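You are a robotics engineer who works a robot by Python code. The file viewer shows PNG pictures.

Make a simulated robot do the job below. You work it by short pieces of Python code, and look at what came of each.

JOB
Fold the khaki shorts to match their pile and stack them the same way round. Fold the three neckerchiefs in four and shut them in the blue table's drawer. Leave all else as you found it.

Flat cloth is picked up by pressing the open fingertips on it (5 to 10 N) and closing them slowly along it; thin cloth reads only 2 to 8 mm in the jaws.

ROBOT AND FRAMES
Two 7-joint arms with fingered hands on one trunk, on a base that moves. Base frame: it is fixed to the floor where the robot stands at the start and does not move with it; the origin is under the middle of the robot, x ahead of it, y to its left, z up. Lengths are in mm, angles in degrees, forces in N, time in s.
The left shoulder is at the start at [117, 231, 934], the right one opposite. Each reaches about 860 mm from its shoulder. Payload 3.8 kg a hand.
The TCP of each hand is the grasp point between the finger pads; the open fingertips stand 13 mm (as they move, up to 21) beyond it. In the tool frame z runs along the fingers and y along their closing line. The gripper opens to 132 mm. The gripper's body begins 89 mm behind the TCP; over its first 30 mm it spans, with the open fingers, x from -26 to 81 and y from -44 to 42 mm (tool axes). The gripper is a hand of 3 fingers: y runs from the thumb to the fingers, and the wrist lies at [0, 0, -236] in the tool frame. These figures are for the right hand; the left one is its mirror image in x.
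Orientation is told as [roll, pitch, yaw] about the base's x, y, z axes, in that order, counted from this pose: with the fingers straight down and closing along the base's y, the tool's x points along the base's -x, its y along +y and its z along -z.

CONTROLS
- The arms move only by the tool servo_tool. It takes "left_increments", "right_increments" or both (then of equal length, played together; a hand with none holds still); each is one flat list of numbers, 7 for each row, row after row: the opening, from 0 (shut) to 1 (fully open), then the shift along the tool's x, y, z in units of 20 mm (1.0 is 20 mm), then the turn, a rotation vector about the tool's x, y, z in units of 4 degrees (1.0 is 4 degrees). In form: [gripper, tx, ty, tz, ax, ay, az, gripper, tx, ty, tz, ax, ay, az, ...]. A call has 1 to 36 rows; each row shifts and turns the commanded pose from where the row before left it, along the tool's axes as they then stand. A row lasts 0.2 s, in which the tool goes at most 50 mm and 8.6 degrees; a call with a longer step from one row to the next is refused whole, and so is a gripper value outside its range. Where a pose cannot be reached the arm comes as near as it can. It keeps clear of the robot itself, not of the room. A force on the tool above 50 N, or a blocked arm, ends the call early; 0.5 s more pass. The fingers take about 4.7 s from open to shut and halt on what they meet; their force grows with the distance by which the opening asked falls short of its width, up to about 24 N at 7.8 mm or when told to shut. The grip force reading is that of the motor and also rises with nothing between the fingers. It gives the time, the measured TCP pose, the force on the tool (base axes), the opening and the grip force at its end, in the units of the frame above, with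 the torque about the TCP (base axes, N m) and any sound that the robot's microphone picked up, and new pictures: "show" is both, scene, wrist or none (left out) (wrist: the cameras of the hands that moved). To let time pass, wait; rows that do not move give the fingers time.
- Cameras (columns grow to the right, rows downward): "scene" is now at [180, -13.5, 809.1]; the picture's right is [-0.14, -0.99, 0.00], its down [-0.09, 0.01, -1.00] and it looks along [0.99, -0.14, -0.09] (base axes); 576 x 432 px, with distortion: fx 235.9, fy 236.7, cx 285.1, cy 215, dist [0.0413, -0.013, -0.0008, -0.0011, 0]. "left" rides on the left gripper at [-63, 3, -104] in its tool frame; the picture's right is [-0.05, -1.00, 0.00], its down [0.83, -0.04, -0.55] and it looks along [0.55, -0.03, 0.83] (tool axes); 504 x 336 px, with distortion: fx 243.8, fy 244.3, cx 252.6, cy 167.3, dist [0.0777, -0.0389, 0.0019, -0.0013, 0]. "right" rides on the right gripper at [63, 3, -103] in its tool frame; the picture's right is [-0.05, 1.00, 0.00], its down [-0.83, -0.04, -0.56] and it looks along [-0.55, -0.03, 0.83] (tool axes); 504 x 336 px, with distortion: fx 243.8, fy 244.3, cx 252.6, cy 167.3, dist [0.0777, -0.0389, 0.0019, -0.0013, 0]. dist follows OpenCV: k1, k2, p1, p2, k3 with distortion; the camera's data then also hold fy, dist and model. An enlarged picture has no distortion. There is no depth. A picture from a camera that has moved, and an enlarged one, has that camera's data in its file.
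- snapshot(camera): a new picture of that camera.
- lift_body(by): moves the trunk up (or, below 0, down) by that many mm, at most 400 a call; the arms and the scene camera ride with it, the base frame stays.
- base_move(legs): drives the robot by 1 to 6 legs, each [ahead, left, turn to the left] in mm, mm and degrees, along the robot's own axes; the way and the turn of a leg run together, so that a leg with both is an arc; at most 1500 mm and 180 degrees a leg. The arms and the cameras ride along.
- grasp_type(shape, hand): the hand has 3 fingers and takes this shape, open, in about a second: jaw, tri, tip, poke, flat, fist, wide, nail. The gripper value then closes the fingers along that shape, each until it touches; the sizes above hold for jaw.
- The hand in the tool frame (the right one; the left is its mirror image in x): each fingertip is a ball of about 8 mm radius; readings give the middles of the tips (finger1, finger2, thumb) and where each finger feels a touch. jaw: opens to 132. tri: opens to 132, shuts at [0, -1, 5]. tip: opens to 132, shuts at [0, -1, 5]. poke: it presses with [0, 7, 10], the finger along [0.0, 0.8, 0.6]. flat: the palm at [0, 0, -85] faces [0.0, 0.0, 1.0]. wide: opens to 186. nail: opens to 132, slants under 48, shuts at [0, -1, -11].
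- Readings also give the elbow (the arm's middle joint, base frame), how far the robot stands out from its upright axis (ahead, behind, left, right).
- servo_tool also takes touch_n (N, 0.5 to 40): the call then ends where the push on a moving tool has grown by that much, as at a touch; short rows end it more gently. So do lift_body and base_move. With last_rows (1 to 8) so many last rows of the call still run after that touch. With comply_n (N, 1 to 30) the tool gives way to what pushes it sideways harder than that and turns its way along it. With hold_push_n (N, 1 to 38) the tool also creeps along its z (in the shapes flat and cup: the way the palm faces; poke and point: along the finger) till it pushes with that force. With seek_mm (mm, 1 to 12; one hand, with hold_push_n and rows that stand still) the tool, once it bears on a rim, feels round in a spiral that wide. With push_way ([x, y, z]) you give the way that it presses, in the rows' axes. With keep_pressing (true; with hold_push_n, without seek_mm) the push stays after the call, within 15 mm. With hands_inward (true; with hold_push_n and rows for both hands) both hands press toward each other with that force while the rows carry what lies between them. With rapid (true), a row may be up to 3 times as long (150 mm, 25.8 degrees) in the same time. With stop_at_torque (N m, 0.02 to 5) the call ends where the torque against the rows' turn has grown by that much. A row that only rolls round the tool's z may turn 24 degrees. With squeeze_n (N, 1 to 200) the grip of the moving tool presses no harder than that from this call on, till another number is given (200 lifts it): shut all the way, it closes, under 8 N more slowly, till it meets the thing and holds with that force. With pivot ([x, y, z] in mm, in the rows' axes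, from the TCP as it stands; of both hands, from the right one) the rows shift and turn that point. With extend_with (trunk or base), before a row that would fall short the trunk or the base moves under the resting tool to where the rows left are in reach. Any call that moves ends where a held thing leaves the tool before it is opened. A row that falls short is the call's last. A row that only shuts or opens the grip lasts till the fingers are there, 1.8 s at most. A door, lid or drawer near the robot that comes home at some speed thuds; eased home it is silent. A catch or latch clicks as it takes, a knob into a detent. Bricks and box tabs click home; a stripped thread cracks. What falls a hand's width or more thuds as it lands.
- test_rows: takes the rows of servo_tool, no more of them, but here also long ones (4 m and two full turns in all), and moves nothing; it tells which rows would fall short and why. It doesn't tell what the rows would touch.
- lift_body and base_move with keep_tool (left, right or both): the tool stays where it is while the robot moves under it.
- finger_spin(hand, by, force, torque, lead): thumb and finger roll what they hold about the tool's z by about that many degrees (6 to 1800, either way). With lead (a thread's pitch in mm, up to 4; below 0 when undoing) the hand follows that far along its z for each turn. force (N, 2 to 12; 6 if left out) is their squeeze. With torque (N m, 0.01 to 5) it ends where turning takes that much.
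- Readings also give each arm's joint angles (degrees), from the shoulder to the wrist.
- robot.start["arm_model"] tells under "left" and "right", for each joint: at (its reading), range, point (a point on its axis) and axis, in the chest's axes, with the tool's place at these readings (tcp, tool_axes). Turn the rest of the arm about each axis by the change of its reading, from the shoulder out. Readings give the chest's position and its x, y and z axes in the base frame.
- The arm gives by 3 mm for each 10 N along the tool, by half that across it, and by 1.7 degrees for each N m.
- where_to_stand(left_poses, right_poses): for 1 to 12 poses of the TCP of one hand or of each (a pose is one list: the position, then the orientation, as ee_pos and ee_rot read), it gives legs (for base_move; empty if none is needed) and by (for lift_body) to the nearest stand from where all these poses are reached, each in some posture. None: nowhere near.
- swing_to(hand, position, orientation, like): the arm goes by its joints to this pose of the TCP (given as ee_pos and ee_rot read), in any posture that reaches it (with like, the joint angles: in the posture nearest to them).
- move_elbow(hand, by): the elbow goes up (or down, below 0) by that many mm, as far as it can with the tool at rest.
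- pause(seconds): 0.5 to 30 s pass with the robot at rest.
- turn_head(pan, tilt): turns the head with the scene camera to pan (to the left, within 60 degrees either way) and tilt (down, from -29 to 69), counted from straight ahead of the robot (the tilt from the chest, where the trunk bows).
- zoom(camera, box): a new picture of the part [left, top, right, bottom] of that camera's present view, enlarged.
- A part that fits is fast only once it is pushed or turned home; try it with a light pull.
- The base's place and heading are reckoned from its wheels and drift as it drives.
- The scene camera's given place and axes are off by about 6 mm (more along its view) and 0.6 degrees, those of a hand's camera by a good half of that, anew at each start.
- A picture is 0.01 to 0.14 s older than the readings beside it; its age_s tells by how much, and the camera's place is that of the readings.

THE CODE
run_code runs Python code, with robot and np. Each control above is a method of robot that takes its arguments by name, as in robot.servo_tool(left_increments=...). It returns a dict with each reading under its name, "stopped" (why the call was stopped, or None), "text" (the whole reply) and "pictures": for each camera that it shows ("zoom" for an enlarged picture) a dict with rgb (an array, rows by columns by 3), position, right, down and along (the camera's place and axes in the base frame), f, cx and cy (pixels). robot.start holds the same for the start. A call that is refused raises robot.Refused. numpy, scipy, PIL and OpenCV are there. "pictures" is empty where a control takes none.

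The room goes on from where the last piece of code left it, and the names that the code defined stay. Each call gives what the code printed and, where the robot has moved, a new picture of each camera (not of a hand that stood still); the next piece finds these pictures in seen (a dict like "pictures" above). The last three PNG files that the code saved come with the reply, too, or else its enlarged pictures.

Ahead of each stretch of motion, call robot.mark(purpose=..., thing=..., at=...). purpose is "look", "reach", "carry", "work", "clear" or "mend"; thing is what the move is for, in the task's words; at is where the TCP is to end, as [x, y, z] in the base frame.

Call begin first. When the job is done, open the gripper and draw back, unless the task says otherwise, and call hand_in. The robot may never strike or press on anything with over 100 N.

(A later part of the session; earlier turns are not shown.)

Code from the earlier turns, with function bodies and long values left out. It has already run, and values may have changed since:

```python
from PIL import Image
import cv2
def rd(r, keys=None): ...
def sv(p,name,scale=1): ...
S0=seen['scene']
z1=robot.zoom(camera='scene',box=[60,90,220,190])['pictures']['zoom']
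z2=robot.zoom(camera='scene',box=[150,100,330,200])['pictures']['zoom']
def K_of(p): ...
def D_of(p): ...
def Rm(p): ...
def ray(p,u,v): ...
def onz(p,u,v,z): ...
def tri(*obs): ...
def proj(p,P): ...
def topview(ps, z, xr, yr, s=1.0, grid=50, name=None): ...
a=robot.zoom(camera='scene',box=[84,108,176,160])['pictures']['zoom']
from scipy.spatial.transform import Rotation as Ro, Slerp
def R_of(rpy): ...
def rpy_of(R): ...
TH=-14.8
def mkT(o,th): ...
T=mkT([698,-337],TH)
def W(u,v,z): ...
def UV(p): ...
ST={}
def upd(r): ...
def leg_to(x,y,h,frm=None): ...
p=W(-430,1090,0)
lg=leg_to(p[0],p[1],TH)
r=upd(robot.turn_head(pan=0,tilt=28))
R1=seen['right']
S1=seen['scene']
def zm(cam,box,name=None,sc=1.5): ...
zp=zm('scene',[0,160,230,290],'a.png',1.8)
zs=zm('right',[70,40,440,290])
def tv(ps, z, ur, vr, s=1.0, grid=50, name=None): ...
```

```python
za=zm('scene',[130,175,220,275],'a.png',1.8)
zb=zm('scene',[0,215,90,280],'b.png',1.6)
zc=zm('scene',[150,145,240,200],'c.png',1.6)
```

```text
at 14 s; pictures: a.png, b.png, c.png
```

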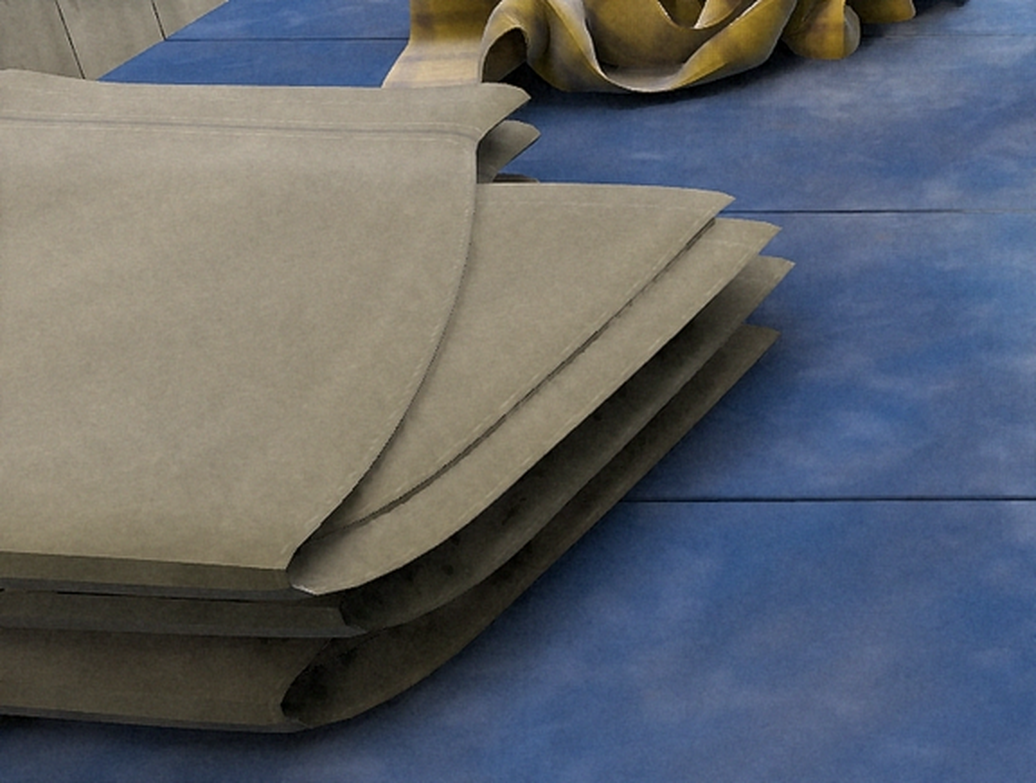

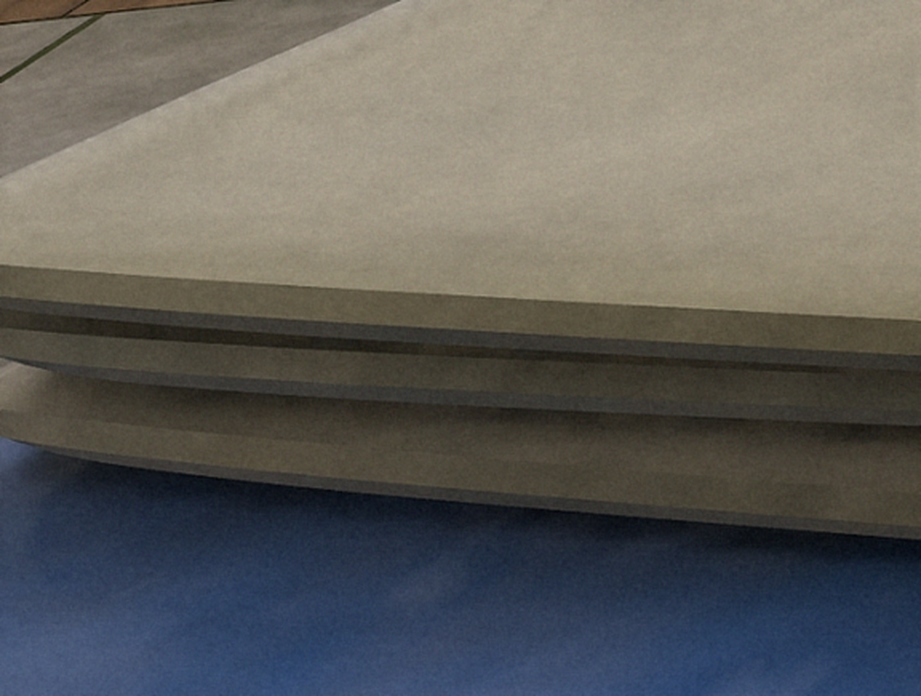

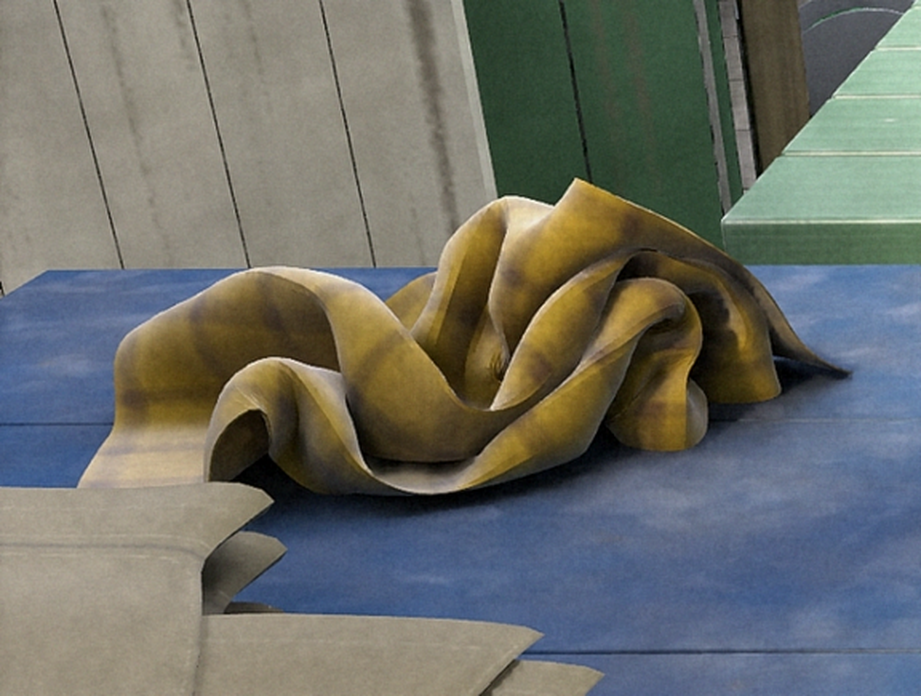

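```python
from scipy.optimize import least_squares
AM=robot.start['arm_model']
def fk(hand,q):
    m=AM[hand];R=np.eye(3);t=np.zeros(3);pts=[]
    for i in range(7):
        p=np.array(m['point'][i]);ax=np.array(m['axis'][i]);pts.append(R@p+t)
        Ri=Ro.from_rotvec(ax/np.linalg.norm(ax)*np.radians(q[i]-m['at'][i])).as_matrix()
        t=t+R@(p-Ri@p);R=R@Ri
    return R@np.array(m['tcp'])+t,R@np.array(m['tool_axes']).T,pts
def chest_now(): return np.array(ST['chest position']),np.array(ST['chest axes']).T
cp,cR=chest_now()
for h in('left','right'):
    p,R,pts=fk(h,ST[h+'_joint angles']); print(h,(cR@p+cp).round(1),ST[h+'_ee_pos'],rpy_of(cR@R).round(1),ST[h+'_ee_rot'])
print(ST['chest axes'])
```

```text
left [1004.4  884.2 1174.7] [1004.7, 884.5, 1174.6] [ -0.2   0.1 -15.4] [-0.2, 0.1, -15.3]
right [ 919.8  449.7 1175.5] [919.6, 449.8, 1175.8] [  0.4  -0.1 -16.1] [0.3, -0.1, -16.1]
[[0.9508, -0.2711, -0.1499], [0.2742, 0.9617, 0.0], [0.1442, -0.0411, 0.9887]]
at 14 s; pictures: none, as the robot has not moved
```

```python
def rot(ax,a):
    x,y,z=ax;c=np.cos(a);s=np.sin(a);C=1-c
    return np.array([[c+x*x*C,x*y*C-z*s,x*z*C+y*s],[y*x*C+z*s,c+y*y*C,y*z*C-x*s],[z*x*C-y*s,z*y*C+x*s,c+z*z*C]])
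AMn={h:dict(P=np.array(m['point']),A=np.array(m['axis'])/np.linalg.norm(m['axis'],axis=1)[:,None],at=np.array(m['at']),rg=np.array(m['range']),tcp=np.array(m['tcp']),Rt=np.array(m['tool_axes']).T) for h,m in AM.items()}
def fk2(hand,q):
    m=AMn[hand];R=np.eye(3);t=np.zeros(3);pts=[];axs=[]
    for i in range(7):
        p=m['P'][i];pts.append(R@p+t);axs.append(R@m['A'][i])
        Ri=rot(m['A'][i],np.radians(q[i]-m['at'][i]));t=t+R@(p-Ri@p);R=R@Ri
    return R@m['tcp']+t,R@m['Rt'],np.array(pts),np.array(axs)
def ik(hand,p,R,q0,ch,it=60):
    cp,cR=ch;pt=cR.T@(np.asarray(p)-cp);Rt=cR.T@R;q=np.array(q0,float);m=AMn[hand];lo=m['rg'][:,0]+2;hi=m['rg'][:,1]-2
    for k in range(it):
        pp,RR,pts,axs=fk2(hand,q)
        e=np.r_[pt-pp,Ro.from_matrix(Rt@RR.T).as_rotvec()*250]
        if np.linalg.norm(e)<0.3: break
        J=np.vstack([np.cross(axs,pp-pts).T,axs.T*250]);w=np.ones(7)
        for _ in range(3):
            Jw=J*w;dq=w*(Jw.T@np.linalg.solve(Jw@Jw.T+200*np.eye(6),e));dq=np.degrees(dq)
            bad=((q<=lo+1e-6)&(dq<0))|((q>=hi-1e-6)&(dq>0))
            if not bad.any(): break
            w[bad]=0
        dq*=min(1,15/max(1e-9,np.abs(dq).max()));q=np.clip(q+dq,lo,hi)
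    pp,RR,pts,axs=fk2(hand,q)
    return q,float(np.linalg.norm(pt-pp)),float(np.degrees(np.linalg.norm(Ro.from_matrix(Rt@RR.T).as_rotvec()))),(cR@pts.T).T+cp
CH=[(921.5,71.5,37.3),(1179.1,-10.4,8.6)]
def chest_at(x,y,h,zc):
    a=np.array(sorted(CH));xo=np.interp(zc,a[:,0],a[:,1]);pi=np.interp(zc,a[:,0],a[:,2])
    Rz=rot([0,0,1],np.radians(h));return np.array([x,y,0])+Rz@np.array([xo,0,zc]),Rz@rot([0,1,0],np.radians(pi))
def RT(yaw,tilt=0,tdir=0):
    # yaw in table frame; fingers lean by tilt towards the direction tdir (table frame, 0=+u, 90=+v)
    a=np.radians(tdir+T['th']);d=np.array([np.cos(a),np.sin(a),0]);ax=np.cross([0,0,-1.],d)
    return rot(ax,np.radians(tilt))@R_of([0,0,yaw+T['th']])
def Sh(s,t): # shorts frame -> table u,v
    a=np.radians(2.9);return np.array([93+s*np.cos(a)-t*np.sin(a),802+s*np.sin(a)+t*np.cos(a)])
def evalstand(u,v,hd,zc,seqs,verbose=True):
    p=W(u,v,0);ch=chest_at(p[0],p[1],hd+T['th'],zc);out={}
    for hand,seq in seqs.items():
        q=ST[hand+'_joint angles']
        for (pp,R) in seq:
            q,ep,er,pts=ik(hand,pp,R,q,ch)
            ext=np.linalg.norm(pp-236*R[:,2]-pts[1])
            loc=rot([0,0,1],-np.radians(hd+T['th']))@(pp-np.array([p[0],p[1],0]))
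            if verbose: print(' ',hand[0],'rel',loc.round(0),'ext %.0f err %.1f %.1f'%(ext,ep,er),q.round(0),'elb',UV(pts[3]).round(0))
for st in [(-170,880,-35,1090),(-170,900,-45,1090),(-160,850,-25,1090)]:
    print(st)
    evalstand(*st,dict(left=[(W(*Sh(415,200),806),RT(3)),(W(*Sh(415,0),960),RT(3,10,-45)),(W(*Sh(415,-200),815),RT(3,20,-60))],
      right=[(W(*Sh(55,295),806),RT(3)),(W(*Sh(55,0),1020),RT(3)),(W(*Sh(55,-295),815),RT(3))]))
```

```text
(-170, 880, -35, 1090)
  l rel [465. 500. 806.] ext 485 err 0.0 0.0 [ 64.  92. -56.  89. -85.  76. -38.] elb [ 284. 1221. 1109.]
  l rel [588. 342. 960.] ext 507 err 0.0 0.0 [ 90.  72. -51.  82. -93.  95. -22.] elb [ 333. 1103. 1118.]
  l rel [711. 184. 815.] ext 578 err 0.0 0.0 [  89.   42.  -57.   55. -106.   71.  -22.] elb [ 323.  950. 1038.]
  r rel [122. 354. 806.] ext 593 err 41.2 9.8 [149. -21. -93.  70. 121. -52. -13.] elb [  30.  789. 1194.]
  r rel [ 304.  121. 1020.] ext 452 err 0.0 0.0 [148.  26. -90.  98. 129. -75. -33.] elb [ -19.  564. 1316.]
  r rel [ 485. -112.  815.] ext 443 err 0.2 0.0 [ 121.   51. -111.  100.  105.  -60.  -61.] elb [ -74.  397. 1194.]
(-170, 900, -45, 1090)
  l rel [385. 559. 806.] ext 460 err 0.1 0.0 [ 57. 107. -63.  96. -75.  64. -38.] elb [ 298. 1209. 1165.]
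  l rel [533. 425. 960.] ext 480 err 0.0 0.0 [ 81.  87. -47.  90. -88.  92. -18.] elb [ 350. 1115. 1132.]
  l rel [682. 291. 815.] ext 550 err 0.0 0.0 [  81.   56.  -54.   67. -106.   71.  -15.] elb [ 355.  966. 1038.]
  r rel [ 73. 355. 806.] ext 592 err 50.3 11.8 [149. -21. -87.  75. 114. -52. -13.] elb [   8.  780. 1199.]
  r rel [ 292.  157. 1020.] ext 476 err 0.0 0.0 [145.  20. -84.  91. 126. -79. -40.] elb [ -48.  582. 1295.]
  r rel [511. -40. 815.] ext 491 err 0.1 0.0 [ 117.   39. -102.   87.  105.  -66.  -71.] elb [-104.  432. 1163.]
(-160, 850, -25, 1090)
  l rel [523. 434. 806.] ext 505 err 0.1 0.0 [ 72.  79. -56.  83. -91.  84. -41.] elb [ 269. 1213. 1076.]
  l rel [616. 258. 960.] ext 525 err 0.0 0.0 [ 96.  61. -53.  76. -95.  96. -26.] elb [ 316. 1090. 1114.]
  l rel [710.  81. 815.] ext 594 err 0.1 0.0 [  94.   30.  -58.   46. -106.   71.  -28.] elb [ 298.  933. 1041.]
  r rel [160. 350. 806.] ext 595 err 30.9 7.0 [144. -21. -95.  66. 121. -56.  -9.] elb [  62.  786. 1178.]
  r rel [ 298.   89. 1020.] ext 425 err 0.2 0.0 [148.  32. -90. 105. 129. -73. -22.] elb [  30.  538. 1323.]
  r rel [ 436. -172.  815.] ext 383 err 0.0 0.0 [ 122.   63. -114.  115.   99.  -58.  -48.] elb [ -38.  351. 1205.]
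at 14 s; pictures: none, as the robot has not moved
```

```python
for st in [(-170,1020,-35,1090),(-170,1060,-40,1070),(-170,1080,-30,1090),(-160,1080,-45,1090)]:
    print(st)
    evalstand(*st,dict(left=[(W(*Sh(415,200),806),RT(3)),(W(*Sh(415,0),960),RT(3,10,-45)),(W(*Sh(415,-200),815),RT(3,30,-50))],
      right=[(W(*Sh(55,295),806),RT(3)),(W(*Sh(55,150),980),RT(3)),(W(*Sh(55,0),1020),RT(3)),(W(*Sh(55,-295),815),RT(3))]))
```

```text
(-170, 1020, -35, 1090)
  l rel [545. 385. 806.] ext 509 err 0.0 0.0 [ 76.  72. -57.  81. -93.  86. -26.] elb [ 327. 1267. 1067.]
  l rel [668. 227. 960.] ext 572 err 0.0 0.0 [102.  49. -57.  58. -99.  95. -22.] elb [ 331. 1103. 1122.]
  l rel [791.  69. 815.] ext 633 err 10.6 0.6 [ 103.   10.  -64.    4. -101.   52.  -38.] elb [ 219.  927. 1060.]
  r rel [203. 239. 806.] ext 498 err 0.0 0.0 [108. -11. -76.  85.  81. -89. -10.] elb [  66.  808. 1051.]
  r rel [292. 124. 980.] ext 440 err 0.0 0.0 [ 115.   14.  -58.  101.   98. -105.  -15.] elb [  50.  681. 1137.]
  r rel [ 384.    6. 1020.] ext 429 err 0.0 0.0 [ 110.   35.  -51.  104.  101. -111.  -32.] elb [ -12.  579. 1143.]
  r rel [ 565. -227.  815.] ext 506 err 0.0 0.0 [ 83.  54. -56.  82.  79. -93. -84.] elb [-136.  494. 1039.]
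(-170, 1060, -40, 1070)
  l rel [535. 400. 806.] ext 496 err 0.0 0.0 [ 77.  78. -56.  85. -91.  87. -21.] elb [ 348. 1281. 1060.]
  l rel [671. 254. 960.] ext 572 err 0.0 0.0 [ 105.   52.  -56.   58. -100.   97.  -20.] elb [ 345. 1107. 1111.]
  l rel [807. 107. 815.] ext 633 err 10.0 0.6 [ 106.   14.  -63.    4. -103.   54.  -35.] elb [ 228.  937. 1050.]
  r rel [207. 225. 806.] ext 481 err 0.0 0.0 [111.  -8. -74.  90.  82. -91. -13.] elb [  53.  811. 1039.]
  r rel [305. 119. 980.] ext 444 err 0.0 0.0 [ 118.   16.  -55.  100.   99. -107.  -22.] elb [  22.  695. 1126.]
  r rel [ 408.    9. 1020.] ext 451 err 0.0 0.0 [ 114.   35.  -51.   98.  101. -113.  -41.] elb [ -42.  608. 1135.]
  r rel [ 608. -207.  815.] ext 541 err 0.1 0.0 [ 91.  49. -57.  71.  79. -95. -94.] elb [-134.  543. 1031.]
(-170, 1080, -30, 1090)
  l rel [607. 284. 806.] ext 549 err 0.1 0.0 [ 86.  55. -61.  67. -98.  89. -27.] elb [ 323. 1266. 1053.]
  l rel [715. 116. 960.] ext 628 err 2.7 0.6 [ 116.   20.  -63.   11. -100.   88.  -41.] elb [ 248. 1045. 1150.]
  l rel [824. -52. 815.] ext 700 err 74.9 2.8 [103.   3. -75.   7. -95.  48. -31.] elb [ 196.  998. 1044.]
  r rel [253. 168. 806.] ext 450 err 0.0 0.0 [102.   3. -76.  99.  80. -91.  -7.] elb [  83.  805. 1040.]
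  r rel [331.  47. 980.] ext 405 err 0.0 0.0 [ 110.   29.  -56.  110.  100. -105.  -16.] elb [  46.  683. 1133.]
  r rel [ 413.  -79. 1020.] ext 413 err 0.1 0.0 [ 105.   49.  -49.  108.  103. -112.  -37.] elb [ -30.  595. 1140.]
  r rel [ 573. -327.  815.] ext 522 err 0.2 0.0 [ 79.  63. -53.  77.  81. -92. -93.] elb [-135.  539. 1048.]
(-160, 1080, -45, 1090)
  l rel [505. 424. 806.] ext 485 err 0.1 0.0 [ 71.  82. -57.  89. -90.  82. -18.] elb [ 364. 1287. 1085.]
  l rel [654. 290. 960.] ext 560 err 0.0 0.0 [ 99.  57. -56.  63. -99.  95. -15.] elb [ 364. 1119. 1122.]
  l rel [802. 156. 815.] ext 630 err 5.1 0.7 [  99.   20.  -62.   13. -108.   54.  -27.] elb [ 257.  956. 1056.]
  r rel [193. 221. 806.] ext 478 err 0.0 0.0 [107.  -9. -77.  91.  80. -90. -17.] elb [  34.  817. 1048.]
  r rel [301. 124. 980.] ext 444 err 0.0 0.0 [ 115.   15.  -58.  100.   97. -105.  -27.] elb [  -4.  705. 1136.]
  r rel [ 412.   23. 1020.] ext 460 err 0.0 0.0 [ 111.   32.  -53.   96.   98. -111.  -48.] elb [ -68.  630. 1146.]
  r rel [ 631. -175.  815.] ext 574 err 0.2 0.0 [  92.   39.  -61.   57.   78.  -91. -103.] elb [-126.  589. 1050.]
at 14 s; pictures: none, as the robot has not moved
```

```python
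from scipy.interpolate import PchipInterpolator, CubicSpline
def pose(h): return np.array(ST[h+'_ee_pos'],float),R_of(ST[h+'_ee_rot'])
GR={'left':1.0,'right':1.0}
def plan(wps,step=40,ang=7.0,n=None,ease=True,start=None):
    """wps: {hand:[(p,R,grip),...]} equal numbers of waypoints; returns {hand:[(p,R,g)]} dense, first entry = start"""
    K={h:[((start or {}).get(h) or (*pose(h),GR[h]))]+list(w) for h,w in wps.items()}
    m=len(next(iter(K.values())));seg=np.zeros(m-1)
    for h,k in K.items():
        for i in range(m-1):
            seg[i]=max(seg[i],np.linalg.norm(k[i+1][0]-k[i][0])/step,np.degrees(np.linalg.norm(Ro.from_matrix(k[i+1][1]@k[i][1].T).as_rotvec()))/ang,1e-3)
    t=np.r_[0,np.cumsum(seg)];N=n or int(np.ceil(t[-1]))+(1 if ease and t[-1]>2 else 0);N=max(N,1)
    while True:
        w=np.ones(N)
        if ease and N>=4: w[0]=w[-1]=0.5
        tt=np.r_[0,np.cumsum(w)]/w.sum()*t[-1];tt[-1]=t[-1];out={};ok=True
        for h,k in K.items():
            P=PchipInterpolator(t,np.array([x[0] for x in k]))(tt) if m>2 else k[0][0]+np.outer(tt/t[-1],k[1][0]-k[0][0])
            Rs=Slerp(t,Ro.from_matrix(np.array([x[1] for x in k])))(tt).as_matrix()
            g=[k[min(m-1,max(1,int(np.searchsorted(t,x-1e-9))))][2] for x in tt]
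            out[h]=list(zip(P,Rs,g))
            if np.linalg.norm(np.diff(P,axis=0),axis=1).max()>49.5: ok=False
            if max(np.degrees(np.linalg.norm(Ro.from_matrix(Rs[i].T@Rs[i+1]).as_rotvec())) for i in range(N))>8.5: ok=False
        if ok: return out
        N+=1
def rows_of(d):
    o=[]
    for (p0,R0,_),(p1,R1,g) in zip(d[:-1],d[1:]):
        o+=[float(g)]+list(map(float,R0.T@(p1-p0)/20))+list(map(float,np.degrees(Ro.from_matrix(R0.T@R1).as_rotvec())/4))
    return o
def brief(r=None):
    if r is not None: print('t',r.get('time_s'),'stopped',r.get('stopped'))
    for h in('left','right'):
        p,R=pose(h);e=rpy_of(rot([0,0,1],-np.radians(T['th']))@R)
        print(' ',h[0],'uvz',UV(p),'rpyT',e.round(1),'F',ST[h+'_wrist_force'],'open',ST[h+'_opening'],'ff',ST[h+'_finger_force'],'q',np.round(ST[h+'_joint angles']).astype(int).tolist())
    if r is not None:
        known=set(robot.start.keys())
        for k,v in r.items():
            if k not in known: print('  ',k,v)
def test(wps,**kw):
    pk={k:kw.pop(k) for k in('step','ang','n','ease') if k in kw};d=plan(wps,**pk)
    r=robot.test_rows(**{h+'_increments':rows_of(x) for h,x in d.items()});print(len(next(iter(d.values())))-1,'rows:',r['text']);return r
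def go(wps,hold=0,**kw):
    pk={k:kw.pop(k) for k in('step','ang','n','ease') if k in kw};d=plan(wps,**pk)
    rows={h:rows_of(x)+[float(x[-1][2]),0,0,0,0,0,0]*hold for h,x in d.items()}
    n=len(next(iter(rows.values())))//7
    for i in range(0,n,36):
        r=upd(robot.servo_tool(**{h+'_increments':x[7*i:7*(i+36)] for h,x in rows.items()},**kw))
        if r['stopped']: break
    for h,x in d.items(): GR[h]=x[-1][2]
    brief(r);return r
def mark(purpose,thing,p): robot.mark(purpose=purpose,thing=thing,at=[float(x) for x in p])
def stand(u,v,hd,**kw):
    p=W(u,v,0);r=upd(robot.base_move(legs=[leg_to(p[0],p[1],hd+T['th'])],**kw));x=ST['robot x, y, heading'];print('base',UV(x[:2]),round(x[2]-T['th'],1),r['stopped']);return r
mark('reach','khaki shorts',W(*Sh(415,200),830))
r=stand(-190,1040,-35)
r=upd(robot.lift_body(by=-70));print(r['text'])
```

```text
base [-180.  1036.2] -35.7 None
time_s: 18.0
left_ee_pos: [1181.1, 521.6, 1106.5]
left_ee_rot: [-0.2, -0.2, -49.7]
left_wrist_force: [-0.3, 0.0, 0.2]
left_moment: [0.0, -0.06, 0.0]
left_opening: 131.8
left_finger_force: 0.0
left_shape: jaw
left_fingertips: [[-11.9, 73.9, 5.0], [12.6, 74.9, 5.0], [0.0, -75.3, 3.5]]
left_joint angles: [114.1, 69.5, -45.8, 112.1, -63.4, 115.3, -11.7]
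left_elbow: [1323.2, 745.1, 1202.0]
right_ee_pos: [865.1, 210.3, 1107.6]
right_ee_rot: [0.2, -0.5, -50.4]
right_wrist_force: [-0.7, 0.3, -0.2]
right_moment: [-0.04, -0.1, 0.0]
right_opening: 131.8
right_finger_force: 0.1
right_shape: jaw
right_fingertips: [[11.7, 73.7, 5.9], [-12.0, 73.8, 4.9], [0.3, -75.5, 4.1]]
right_joint angles: [112.3, 79.6, -49.5, 105.1, 112.7, -115.2, -30.6]
right_elbow: [598.9, 196.1, 1203.9]
trunk travel left (down, up): [-406.0, 76.0]
robot x, y, heading: [789.1, 710.5, -50.5]
stands out: [490.0, 280.0, 510.0, 540.0]
chest position: [805.5, 688.4, 1106.7]
chest axes: [[0.588, -0.7077, -0.3917], [0.7691, 0.6391, 0.0], [0.2503, -0.3013, 0.9201]]
head pan, tilt: [0.0, 27.9]
at 18 s; pictures: scene, right, left
```

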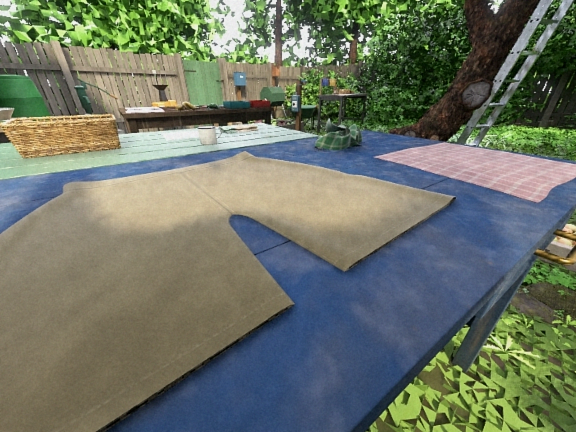

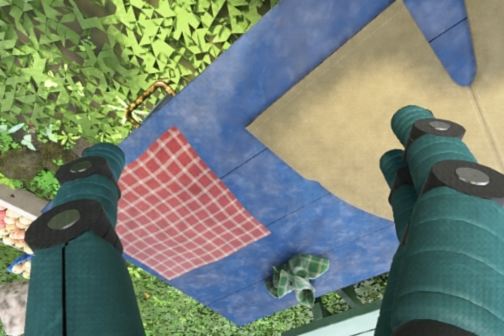

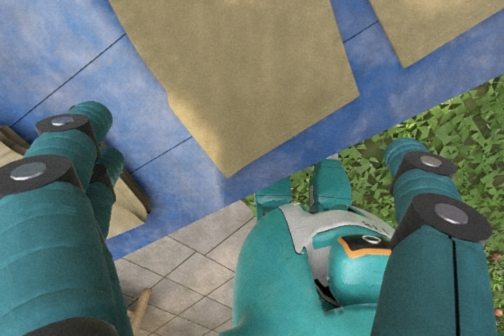

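```python
CH.append((1106.7,27.5,23.06))
S2,R2,L2=seen['scene'],seen['right'],seen['left']
print(UV(S2['position']))
print('hemLi',[UV(x) if i==0 else x for i,x in enumerate(tri((S2,294,304),(L2,359,94)))])
print('hemRi',[UV(x) if i==0 else x for i,x in enumerate(tri((S2,345,269),(L2,404,67),(R2,402,0)))])
print('hemRo',[UV(x) if i==0 else x for i,x in enumerate(tri((S2,455,196),(R2,246,128)))])
print('crotch',[UV(x) if i==0 else x for i,x in enumerate(tri((S2,233,214),(R2,470,86)))])
A=tv([L2],806,(-60,660),(350,1350),s=1.0,name='t.png')
B=tv([R2],806,(-60,660),(350,1350),s=1.0,name='t2.png')
B=tv([S2],806,(-60,660),(350,1350),s=1.0,name='t3.png')
```

```text
[-24.  923.3 964.7]
hemLi [array([ 95.6, 830.9, 792.8]), [2.6, 2.6]]
hemRi [array([100.1, 764.7, 801.2]), [5.6, 4.4, 4.9]]
hemRo [array([109.7, 487. , 808.7]), [1.2, 1.2]]
crotch [array([276.7, 808. , 804.9]), [4.7, 4.7]]
at 18 s; pictures: t.png, t2.png, t3.png
```

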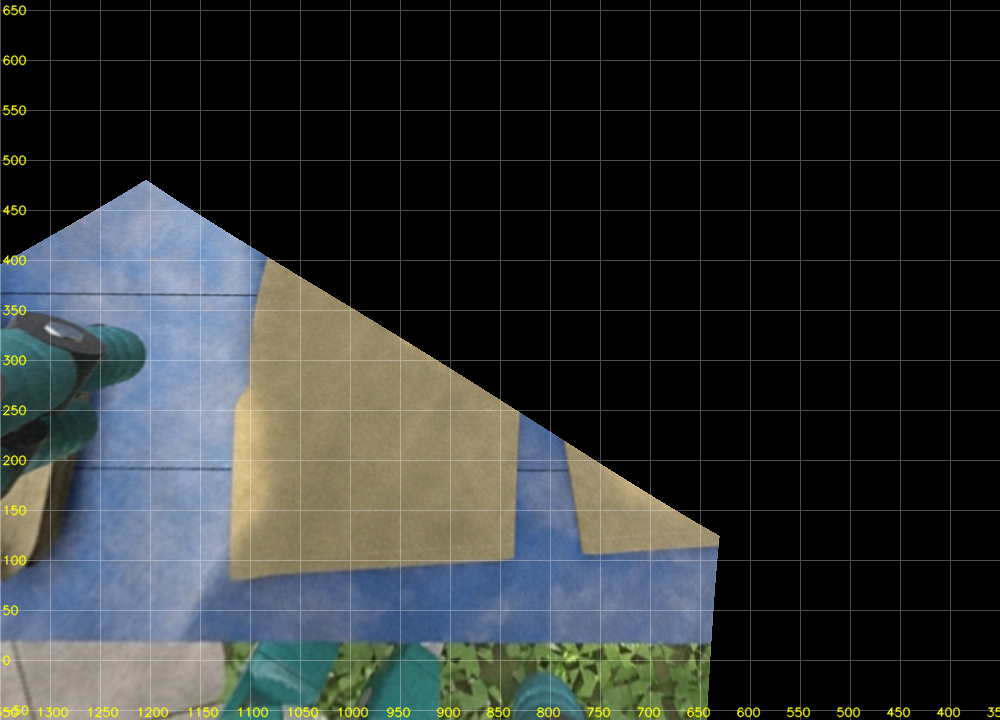

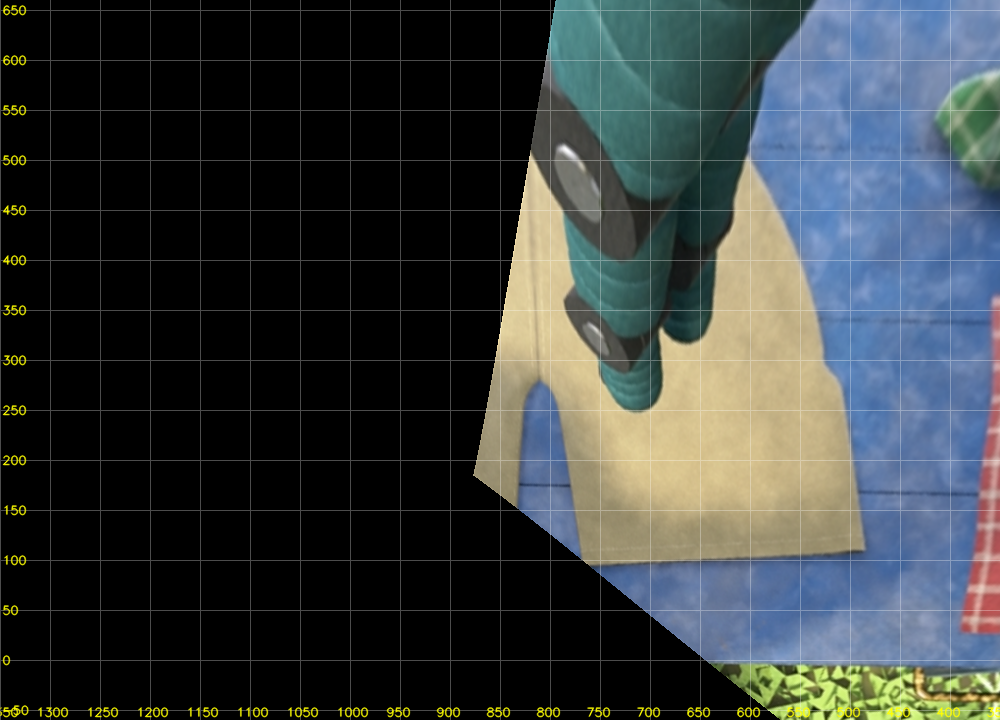

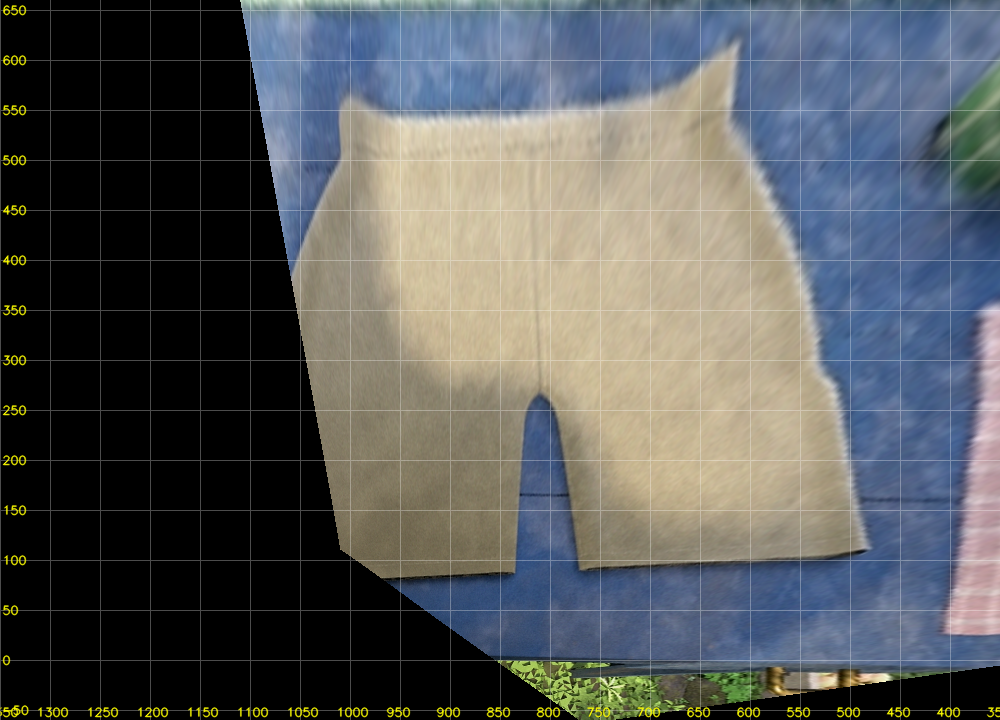

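```python
pl=Sh(415,200);pr=Sh(55,297);print(pl,pr)
wps=dict(left=[(W(400,1010,1040),RT(-12),.36),(W(470,1020,950),RT(0),.36),(W(*pl,850),RT(3),.36)],
         right=[(W(190,790,1020),RT(-15),.36),(W(160,1030,920),RT(0),.36),(W(*pr,850),RT(3),.36)])
_=test(wps)
```

```text
[ 497.34994522 1022.73994157] [ 132.90346144 1101.40226079]
18 rows: every row is in reach
left fingertips at the last pose, as now bent (base frame): [[1466.0, 596.0, 843.0], [1443.0, 601.0, 843.0], [1424.0, 452.0, 843.0]]
right fingertips at the last pose, as now bent (base frame): [[1113.0, 770.0, 847.0], [1136.0, 765.0, 847.0], [1094.0, 622.0, 847.0]]
at 18 s; pictures: scene
```

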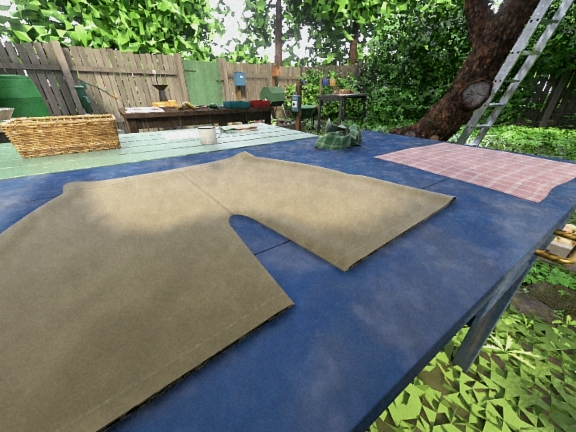

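```python
mark('reach','khaki shorts',W(*pl,850))
r=go(wps)
print(ST['left_fingertips'],ST['right_fingertips'],ST['chest position'])
```

```text
t 22.1 stopped None
  l uvz [ 496.8 1023.3  847.1] rpyT [0.2 0.2 3.1] F [0.2, 0.4, -0.4] open 47.2 ff 0.0 q [93, 77, -74, 81, -85, 81, -26]
  r uvz [ 133.9 1102.9  850.7] rpyT [0.3 0.2 2.7] F [-0.4, 0.0, 0.0] open 47.7 ff 0.0 q [124, -6, -80, 86, 93, -81, -10]
   left joints allow a turn about the tool's z of [140.0, -200.0]
   right joints allow a turn about the tool's z of [180.0, -160.0]
[[-11.4, 31.8, 5.3], [12.2, 32.6, 4.3], [-0.2, -33.1, 3.2]] [[12.1, 31.3, 4.6], [-11.7, 31.4, 5.0], [-0.1, -32.1, 4.4]] [805.8, 688.0, 1107.9]
at 22 s; pictures: scene, right, left
```

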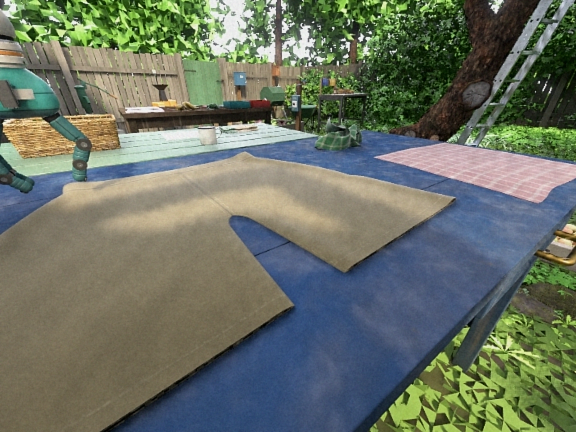

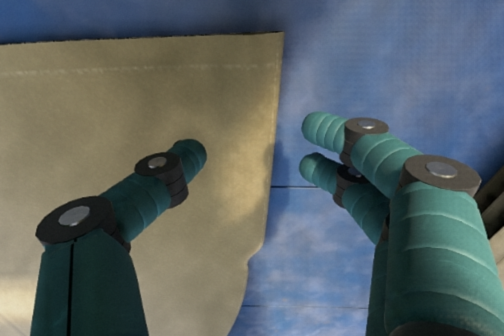

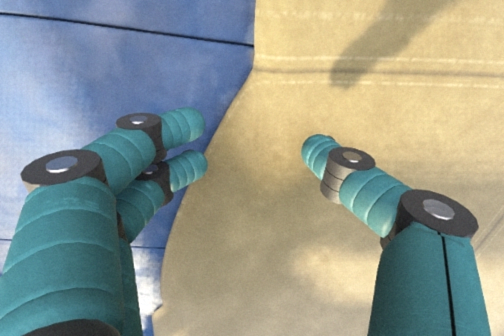

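```python
def tips(h):
    p,R=pose(h);return np.array([p+R@np.array(t) for t in ST[h+'_fingertips']])
def tvm(ps,z,c,half=100,s=3,marks=(),name=None,grid=20):
    ur=(c[0]-half,c[0]+half);vr=(c[1]-half,c[1]+half)
    tv(ps,z,ur,vr,s=s,grid=grid,name='_t.png');im=np.array(Image.open('_t.png'));import os;os.remove('_t.png')
    for m in marks:
        cv2.circle(im,(int((vr[1]-m[1])*s),int((ur[1]-m[0])*s)),int(8*s),(255,0,0),1,cv2.LINE_AA)
    if name: sv(im,name)
    return im
a_=tvm(seen['left'],803,pl.round(),marks=[UV(t) for t in tips('left')])
b_=tvm(seen['right'],803,pr.round(),marks=[UV(t) for t in tips('right')])
sv(np.hstack([a_,b_]),'t.png')
print('hemLo',UV(tri((seen['right'],284,32),(L2,227,178))[0]),tri((seen['right'],284,32),(L2,227,178))[1])
```

```text
hemLo [  82.  1118.8  809.8] [1.8, 1.8]
at 22 s; pictures: t.png
```

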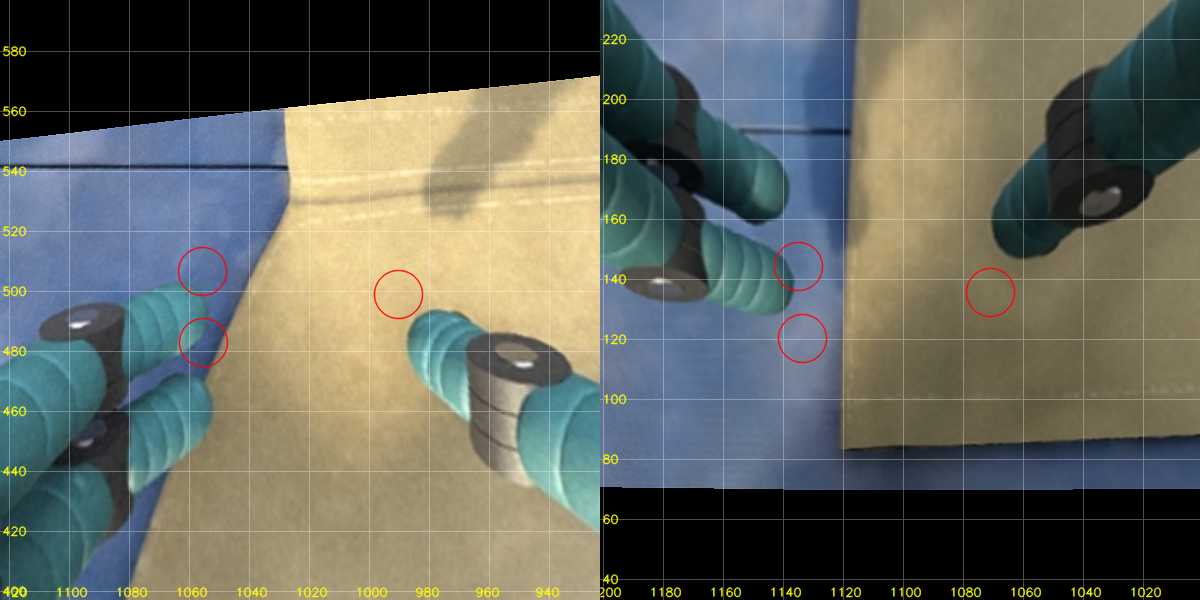

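```python
pl=np.array([497,1021.]);pr=np.array([130,1100.])
mark('reach','khaki shorts',W(*pl,812))
r=go(dict(left=[(W(*pl,818),RT(3),.36)],right=[(W(*pr,818),RT(3),.36)]),step=12,ease=False,touch_n=4)
def still(gs): return [float(x) for g in gs for x in (g,0,0,0,0,0,0)]
r=upd(robot.servo_tool(left_increments=still([.36]*5),right_increments=still([.36]*5),hold_push_n=7));brief(r);print(r['text'])
```

```text
t 23.9 stopped None
  l uvz [ 497.6 1020.9  818.8] rpyT [-0.  -0.2  3.1] F [-0.2, 0.4, 0.3] open 47.2 ff 0.1 q [91, 76, -74, 81, -86, 78, -26]
  r uvz [ 130.6 1100.5  818.5] rpyT [0.3 0.2 3.2] F [0.1, 0.2, 0.3] open 47.7 ff 0.1 q [121, -7, -84, 86, 90, -79, -10]
   left joints allow a turn about the tool's z of [140.0, -200.0]
   right joints allow a turn about the tool's z of [180.0, -160.0]
t 25.3 stopped None
  l uvz [ 497.6 1020.2  817.3] rpyT [-0.5 -0.4  3.2] F [-0.4, 1.4, 7.9] open 47.8 ff 0.1 q [90, 76, -74, 81, -86, 77, -26]
  r uvz [ 130.5 1100.3  818. ] rpyT [-0.3  0.   3.2] F [0.4, -0.6, 7.7] open 47.0 ff 0.1 q [121, -8, -84, 86, 90, -79, -10]
   left_mean force [-0.42, 0.43, 5.62]
   left_touch [None, [15.0, 31.1, 13.3], None]
   right_mean force [0.27, -0.52, 6.04]
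   left joints allow a turn about the tool's z of [140.0, -190.0]
   right joints allow a turn about the tool's z of [180.0, -160.0]
time_s: 25.3
left_ee_pos: [1439.7, 522.2, 817.3]
left_ee_rot: [-0.5, -0.4, -11.6]
left_wrist_force: [-0.4, 1.4, 7.9]
left_mean force: [-0.42, 0.43, 5.62]
left_moment: [-0.27, 0.03, -0.02]
left_opening: 47.8
left_finger_force: 0.1
left_shape: jaw
left_fingertips: [[-11.4, 31.8, 5.3], [11.9, 30.6, 5.0], [0.6, -31.4, 3.6]]
left_touch: [-, [15.0, 31.1, 13.3], -]
left_joint angles: [90.2, 75.7, -74.3, 80.9, -86.3, 77.4, -25.6]
left_elbow: [1340.0, 799.9, 1112.9]
right_ee_pos: [1105.2, 693.5, 818.0]
right_ee_rot: [-0.3, 0.0, -11.6]
right_wrist_force: [0.4, -0.6, 7.7]
right_mean force: [0.27, -0.52, 6.04]
right_moment: [-0.33, 0.01, 0.03]
right_opening: 47.0
right_finger_force: 0.1
right_shape: jaw
right_fingertips: [[12.2, 32.3, 5.1], [-12.1, 32.0, 4.8], [-0.1, -32.1, 4.4]]
right_joint angles: [120.8, -7.7, -84.0, 86.1, 90.2, -79.1, -9.9]
right_elbow: [971.9, 433.0, 1111.9]
left joints allow a turn about the tool's z of: [140.0, -190.0]
right joints allow a turn about the tool's z of: [180.0, -160.0]
trunk travel left (down, up): [-406.0, 76.0]
robot x, y, heading: [789.2, 710.4, -50.5]
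stands out: [640.0, 280.0, 550.0, 320.0]
chest position: [805.1, 688.2, 1107.6]
chest axes: [[0.5889, -0.7083, -0.3892], [0.7691, 0.6391, 0.0005], [0.2484, -0.2996, 0.9211]]
head pan, tilt: [0.0, 27.9]
at 25 s; pictures: scene, right, left
```

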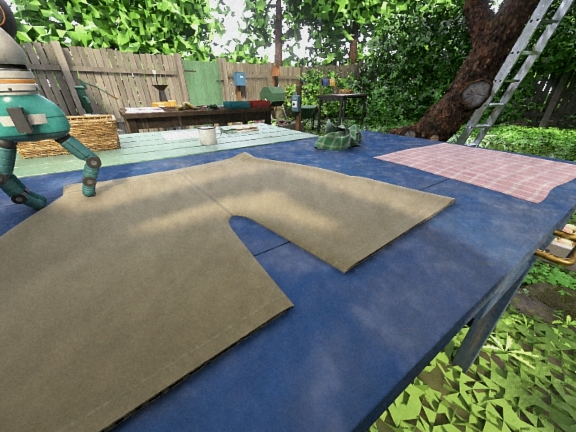

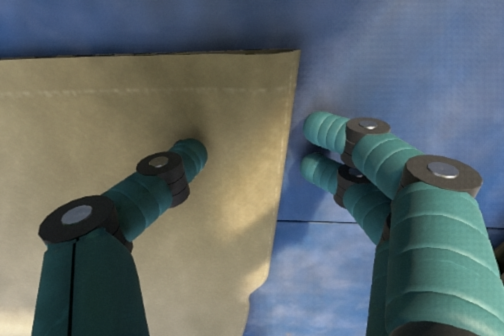

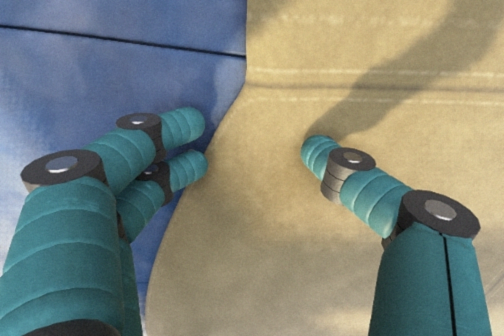

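```python
def pinch(hands,g0,f=7,stepg=.04,pre=0,**kw):
    gs=[g0]*pre+list(np.arange(g0-stepg,stepg*.74,-stepg))+[0,0,0]
    r=upd(robot.servo_tool(**{h+'_increments':still(gs) for h in hands},hold_push_n=f,**kw))
    for h in hands: GR[h]=0
    brief(r);return r
mark('work','khaki shorts',W(*pl,817))
r=pinch(['left','right'],.36)
print(ST['left_fingertips'],ST['right_fingertips'])
```

```text
t 31.8 stopped None
  l uvz [ 496.9 1019.7  815.6] rpyT [-0.2 -0.3  3.1] F [-1.4, 0.5, 5.9] open 7.7 ff 23.8 q [90, 75, -74, 81, -87, 78, -26]
  r uvz [ 130.6 1099.7  815.6] rpyT [0.1 0.  3.2] F [0.2, -1.5, 7.6] open 5.0 ff 23.8 q [120, -8, -84, 86, 90, -79, -10]
   left_mean force [-0.57, 0.47, 6.85]
   left_touch [None, [15.4, 7.2, 13.0], None]
   right_mean force [-0.04, 0.13, 6.82]
   right_touch [[14.6, 4.0, 11.6], None, None]
   left joints allow a turn about the tool's z of [140.0, -190.0]
   right joints allow a turn about the tool's z of [180.0, -160.0]
[[-12.0, 8.0, 2.9], [11.7, 9.0, 3.4], [0.1, -5.2, 0.7]] [[12.0, 7.0, 3.4], [-12.4, 7.1, 2.2], [0.0, -3.5, 0.7]]
at 32 s; pictures: scene, right, left
```

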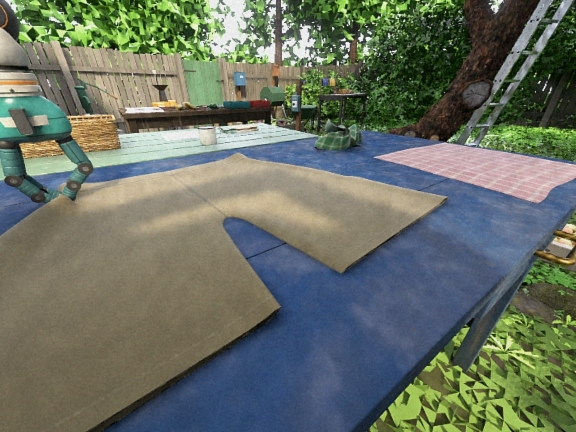

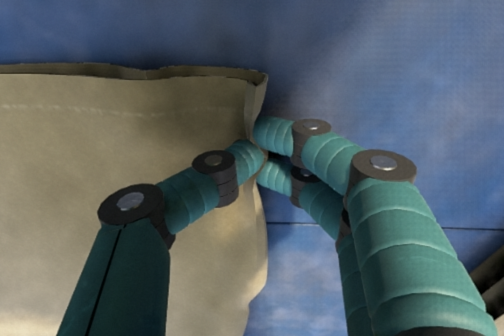

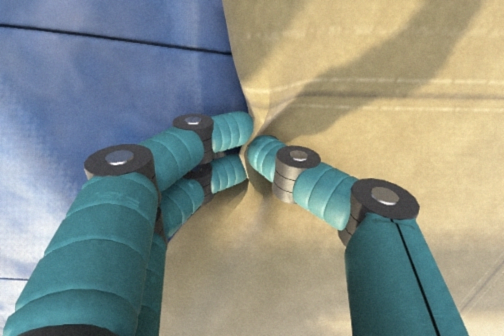

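```python
S3=seen['scene']
A=tv([S2],803,(0,660),(400,1100),s=1.0);B=tv([S3],803,(0,660),(400,1100),s=1.0,name='t.png')
for n,p0,p1 in [('hemRo',(455,196),(447,197)),('hemRi',(345,269),(339,272)),('hemLi',(294,304),(280,308)),('crotch',(233,214),(226,216)),('wR',(245,152),(238,153))]:
    z=803 if n!='wR' else 822
    print(n,UV(onz(S2,*p0,z)),UV(onz(S3,*p1,z)))
```

```text
hemRo [113.2 471.8 803. ] [119.9 483.7 803. ]
hemRi [ 93.5 764.3 803. ] [ 94.8 771.1 803. ]
hemLi [ 88.4 833.7 803. ] [ 92.9 844.7 803. ]
crotch [271.9 806.6 803. ] [274.3 816.1 803. ]
wR [537.2 650.  822. ] [542.2 666.9 822. ]
at 32 s; pictures: t.png
```

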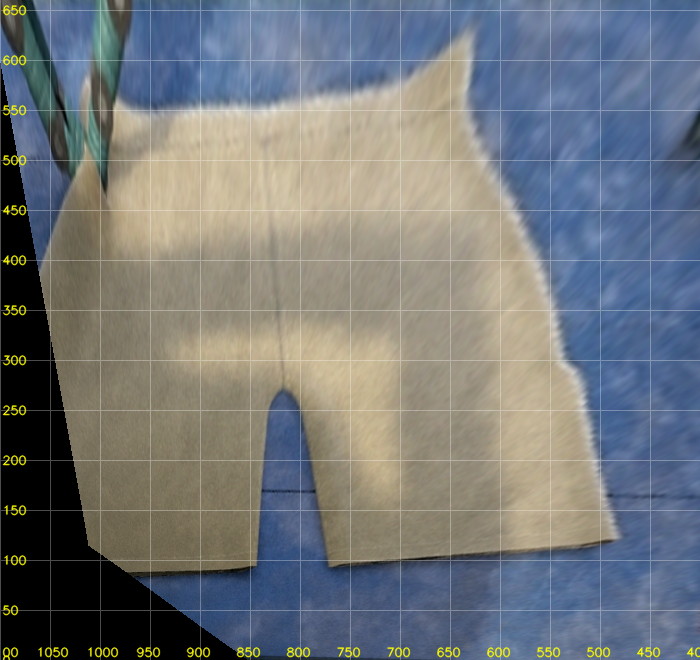

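```python
SHF=[96,810,3.8]
def Sh(s,t):
    a=np.radians(SHF[2]);return np.array([SHF[0]+s*np.cos(a)-t*np.sin(a),SHF[1]+s*np.sin(a)+t*np.cos(a)])
def iSh(uv):
    a=np.radians(SHF[2]);d=np.array(uv[:2])-SHF[:2];return np.array([d[0]*np.cos(a)+d[1]*np.sin(a),-d[0]*np.sin(a)+d[1]*np.cos(a)]).round(1)
print(iSh(UV(pose('left')[0])),iSh(UV(pose('right')[0])))
wps=dict(left=[(W(*Sh(414,176),845),RT(3),0),(W(*Sh(412,145),905),RT(3),0),(W(*Sh(411,95),948),RT(3),0)],
         right=[(W(*Sh(54,278),860),RT(3),0),(W(*Sh(56,225),960),RT(3),0),(W(*Sh(58,143),1030),RT(3),0)])
r=test(wps,step=25)
if 'every row' in r['text']:
    mark('work','khaki shorts',wps['left'][-1][0]); r=go(wps,step=25)
```

```text
[413.9 182.7] [ 53.7 286.8]
12 rows: every row is in reach
left fingertips at the last pose, as now bent (base frame): [[1433.0, 443.0, 941.0], [1410.0, 449.0, 940.0], [1419.0, 433.0, 943.0]]
right fingertips at the last pose, as now bent (base frame): [[1071.0, 561.0, 1024.0], [1095.0, 556.0, 1024.0], [1081.0, 548.0, 1026.0]]
t 35.0 stopped None
  l uvz [500.3 933.  944.3] rpyT [0.1 0.3 3. ] F [-0.3, 0.2, -0.6] open 6.6 ff 24.0 q [106, 64, -71, 67, -85, 95, -24]
  r uvz [ 144.   956.9 1027.3] rpyT [-0.1  0.1  2.9] F [0.0, -0.1, -0.8] open 4.0 ff 23.8 q [129, 20, -64, 98, 107, -98, -20]
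   left joints allow a turn about the tool's z of [140.0, -190.0]
   right joints allow a turn about the tool's z of [220.0, -150.0]
at 35 s; pictures: scene, right, left
```

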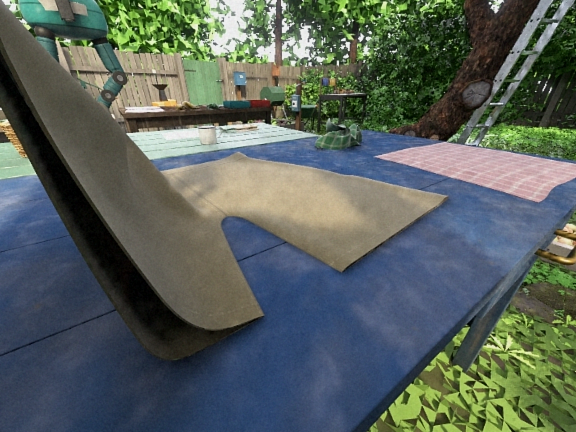

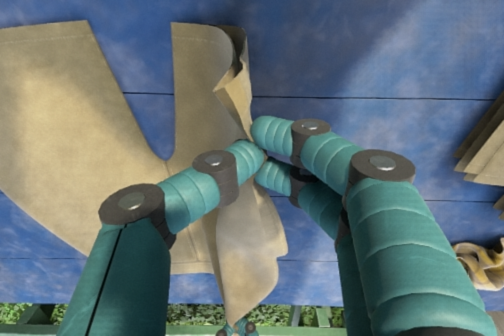

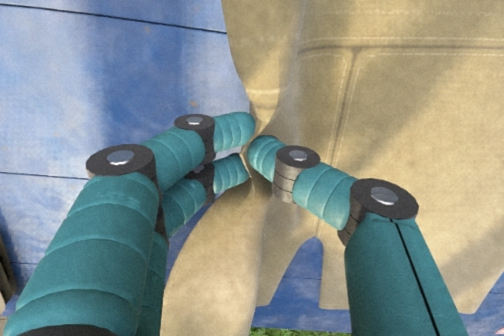

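```python
def bpos():
    x=ST['robot x, y, heading'];return np.r_[UV(x[:2]),x[2]-T['th']]
b=bpos();print(b)
mark('work','khaki shorts',W(*Sh(411,-100),945))
r=stand(b[0]+13,b[1]-195,b[2]);brief()
print(iSh(UV(pose('left')[0])),iSh(UV(pose('right')[0])))
```

```text
[-179.4 1035.9  -35.7]
base [-166.3  840.6] -35.6 None
  l uvz [514.9 734.2 943.9] rpyT [0.1 0.3 3. ] F [-0.9, 0.2, -0.9] open 6.6 ff 23.6 q [106, 65, -71, 67, -85, 95, -24]
  r uvz [ 159.1  758.  1027.2] rpyT [-0.1  0.1  2.9] F [-0.2, 0.0, -0.6] open 4.0 ff 23.6 q [129, 20, -64, 98, 107, -98, -20]
[ 413.  -103.4] [ 59.5 -56.1]
at 38 s; pictures: scene, right, left
```

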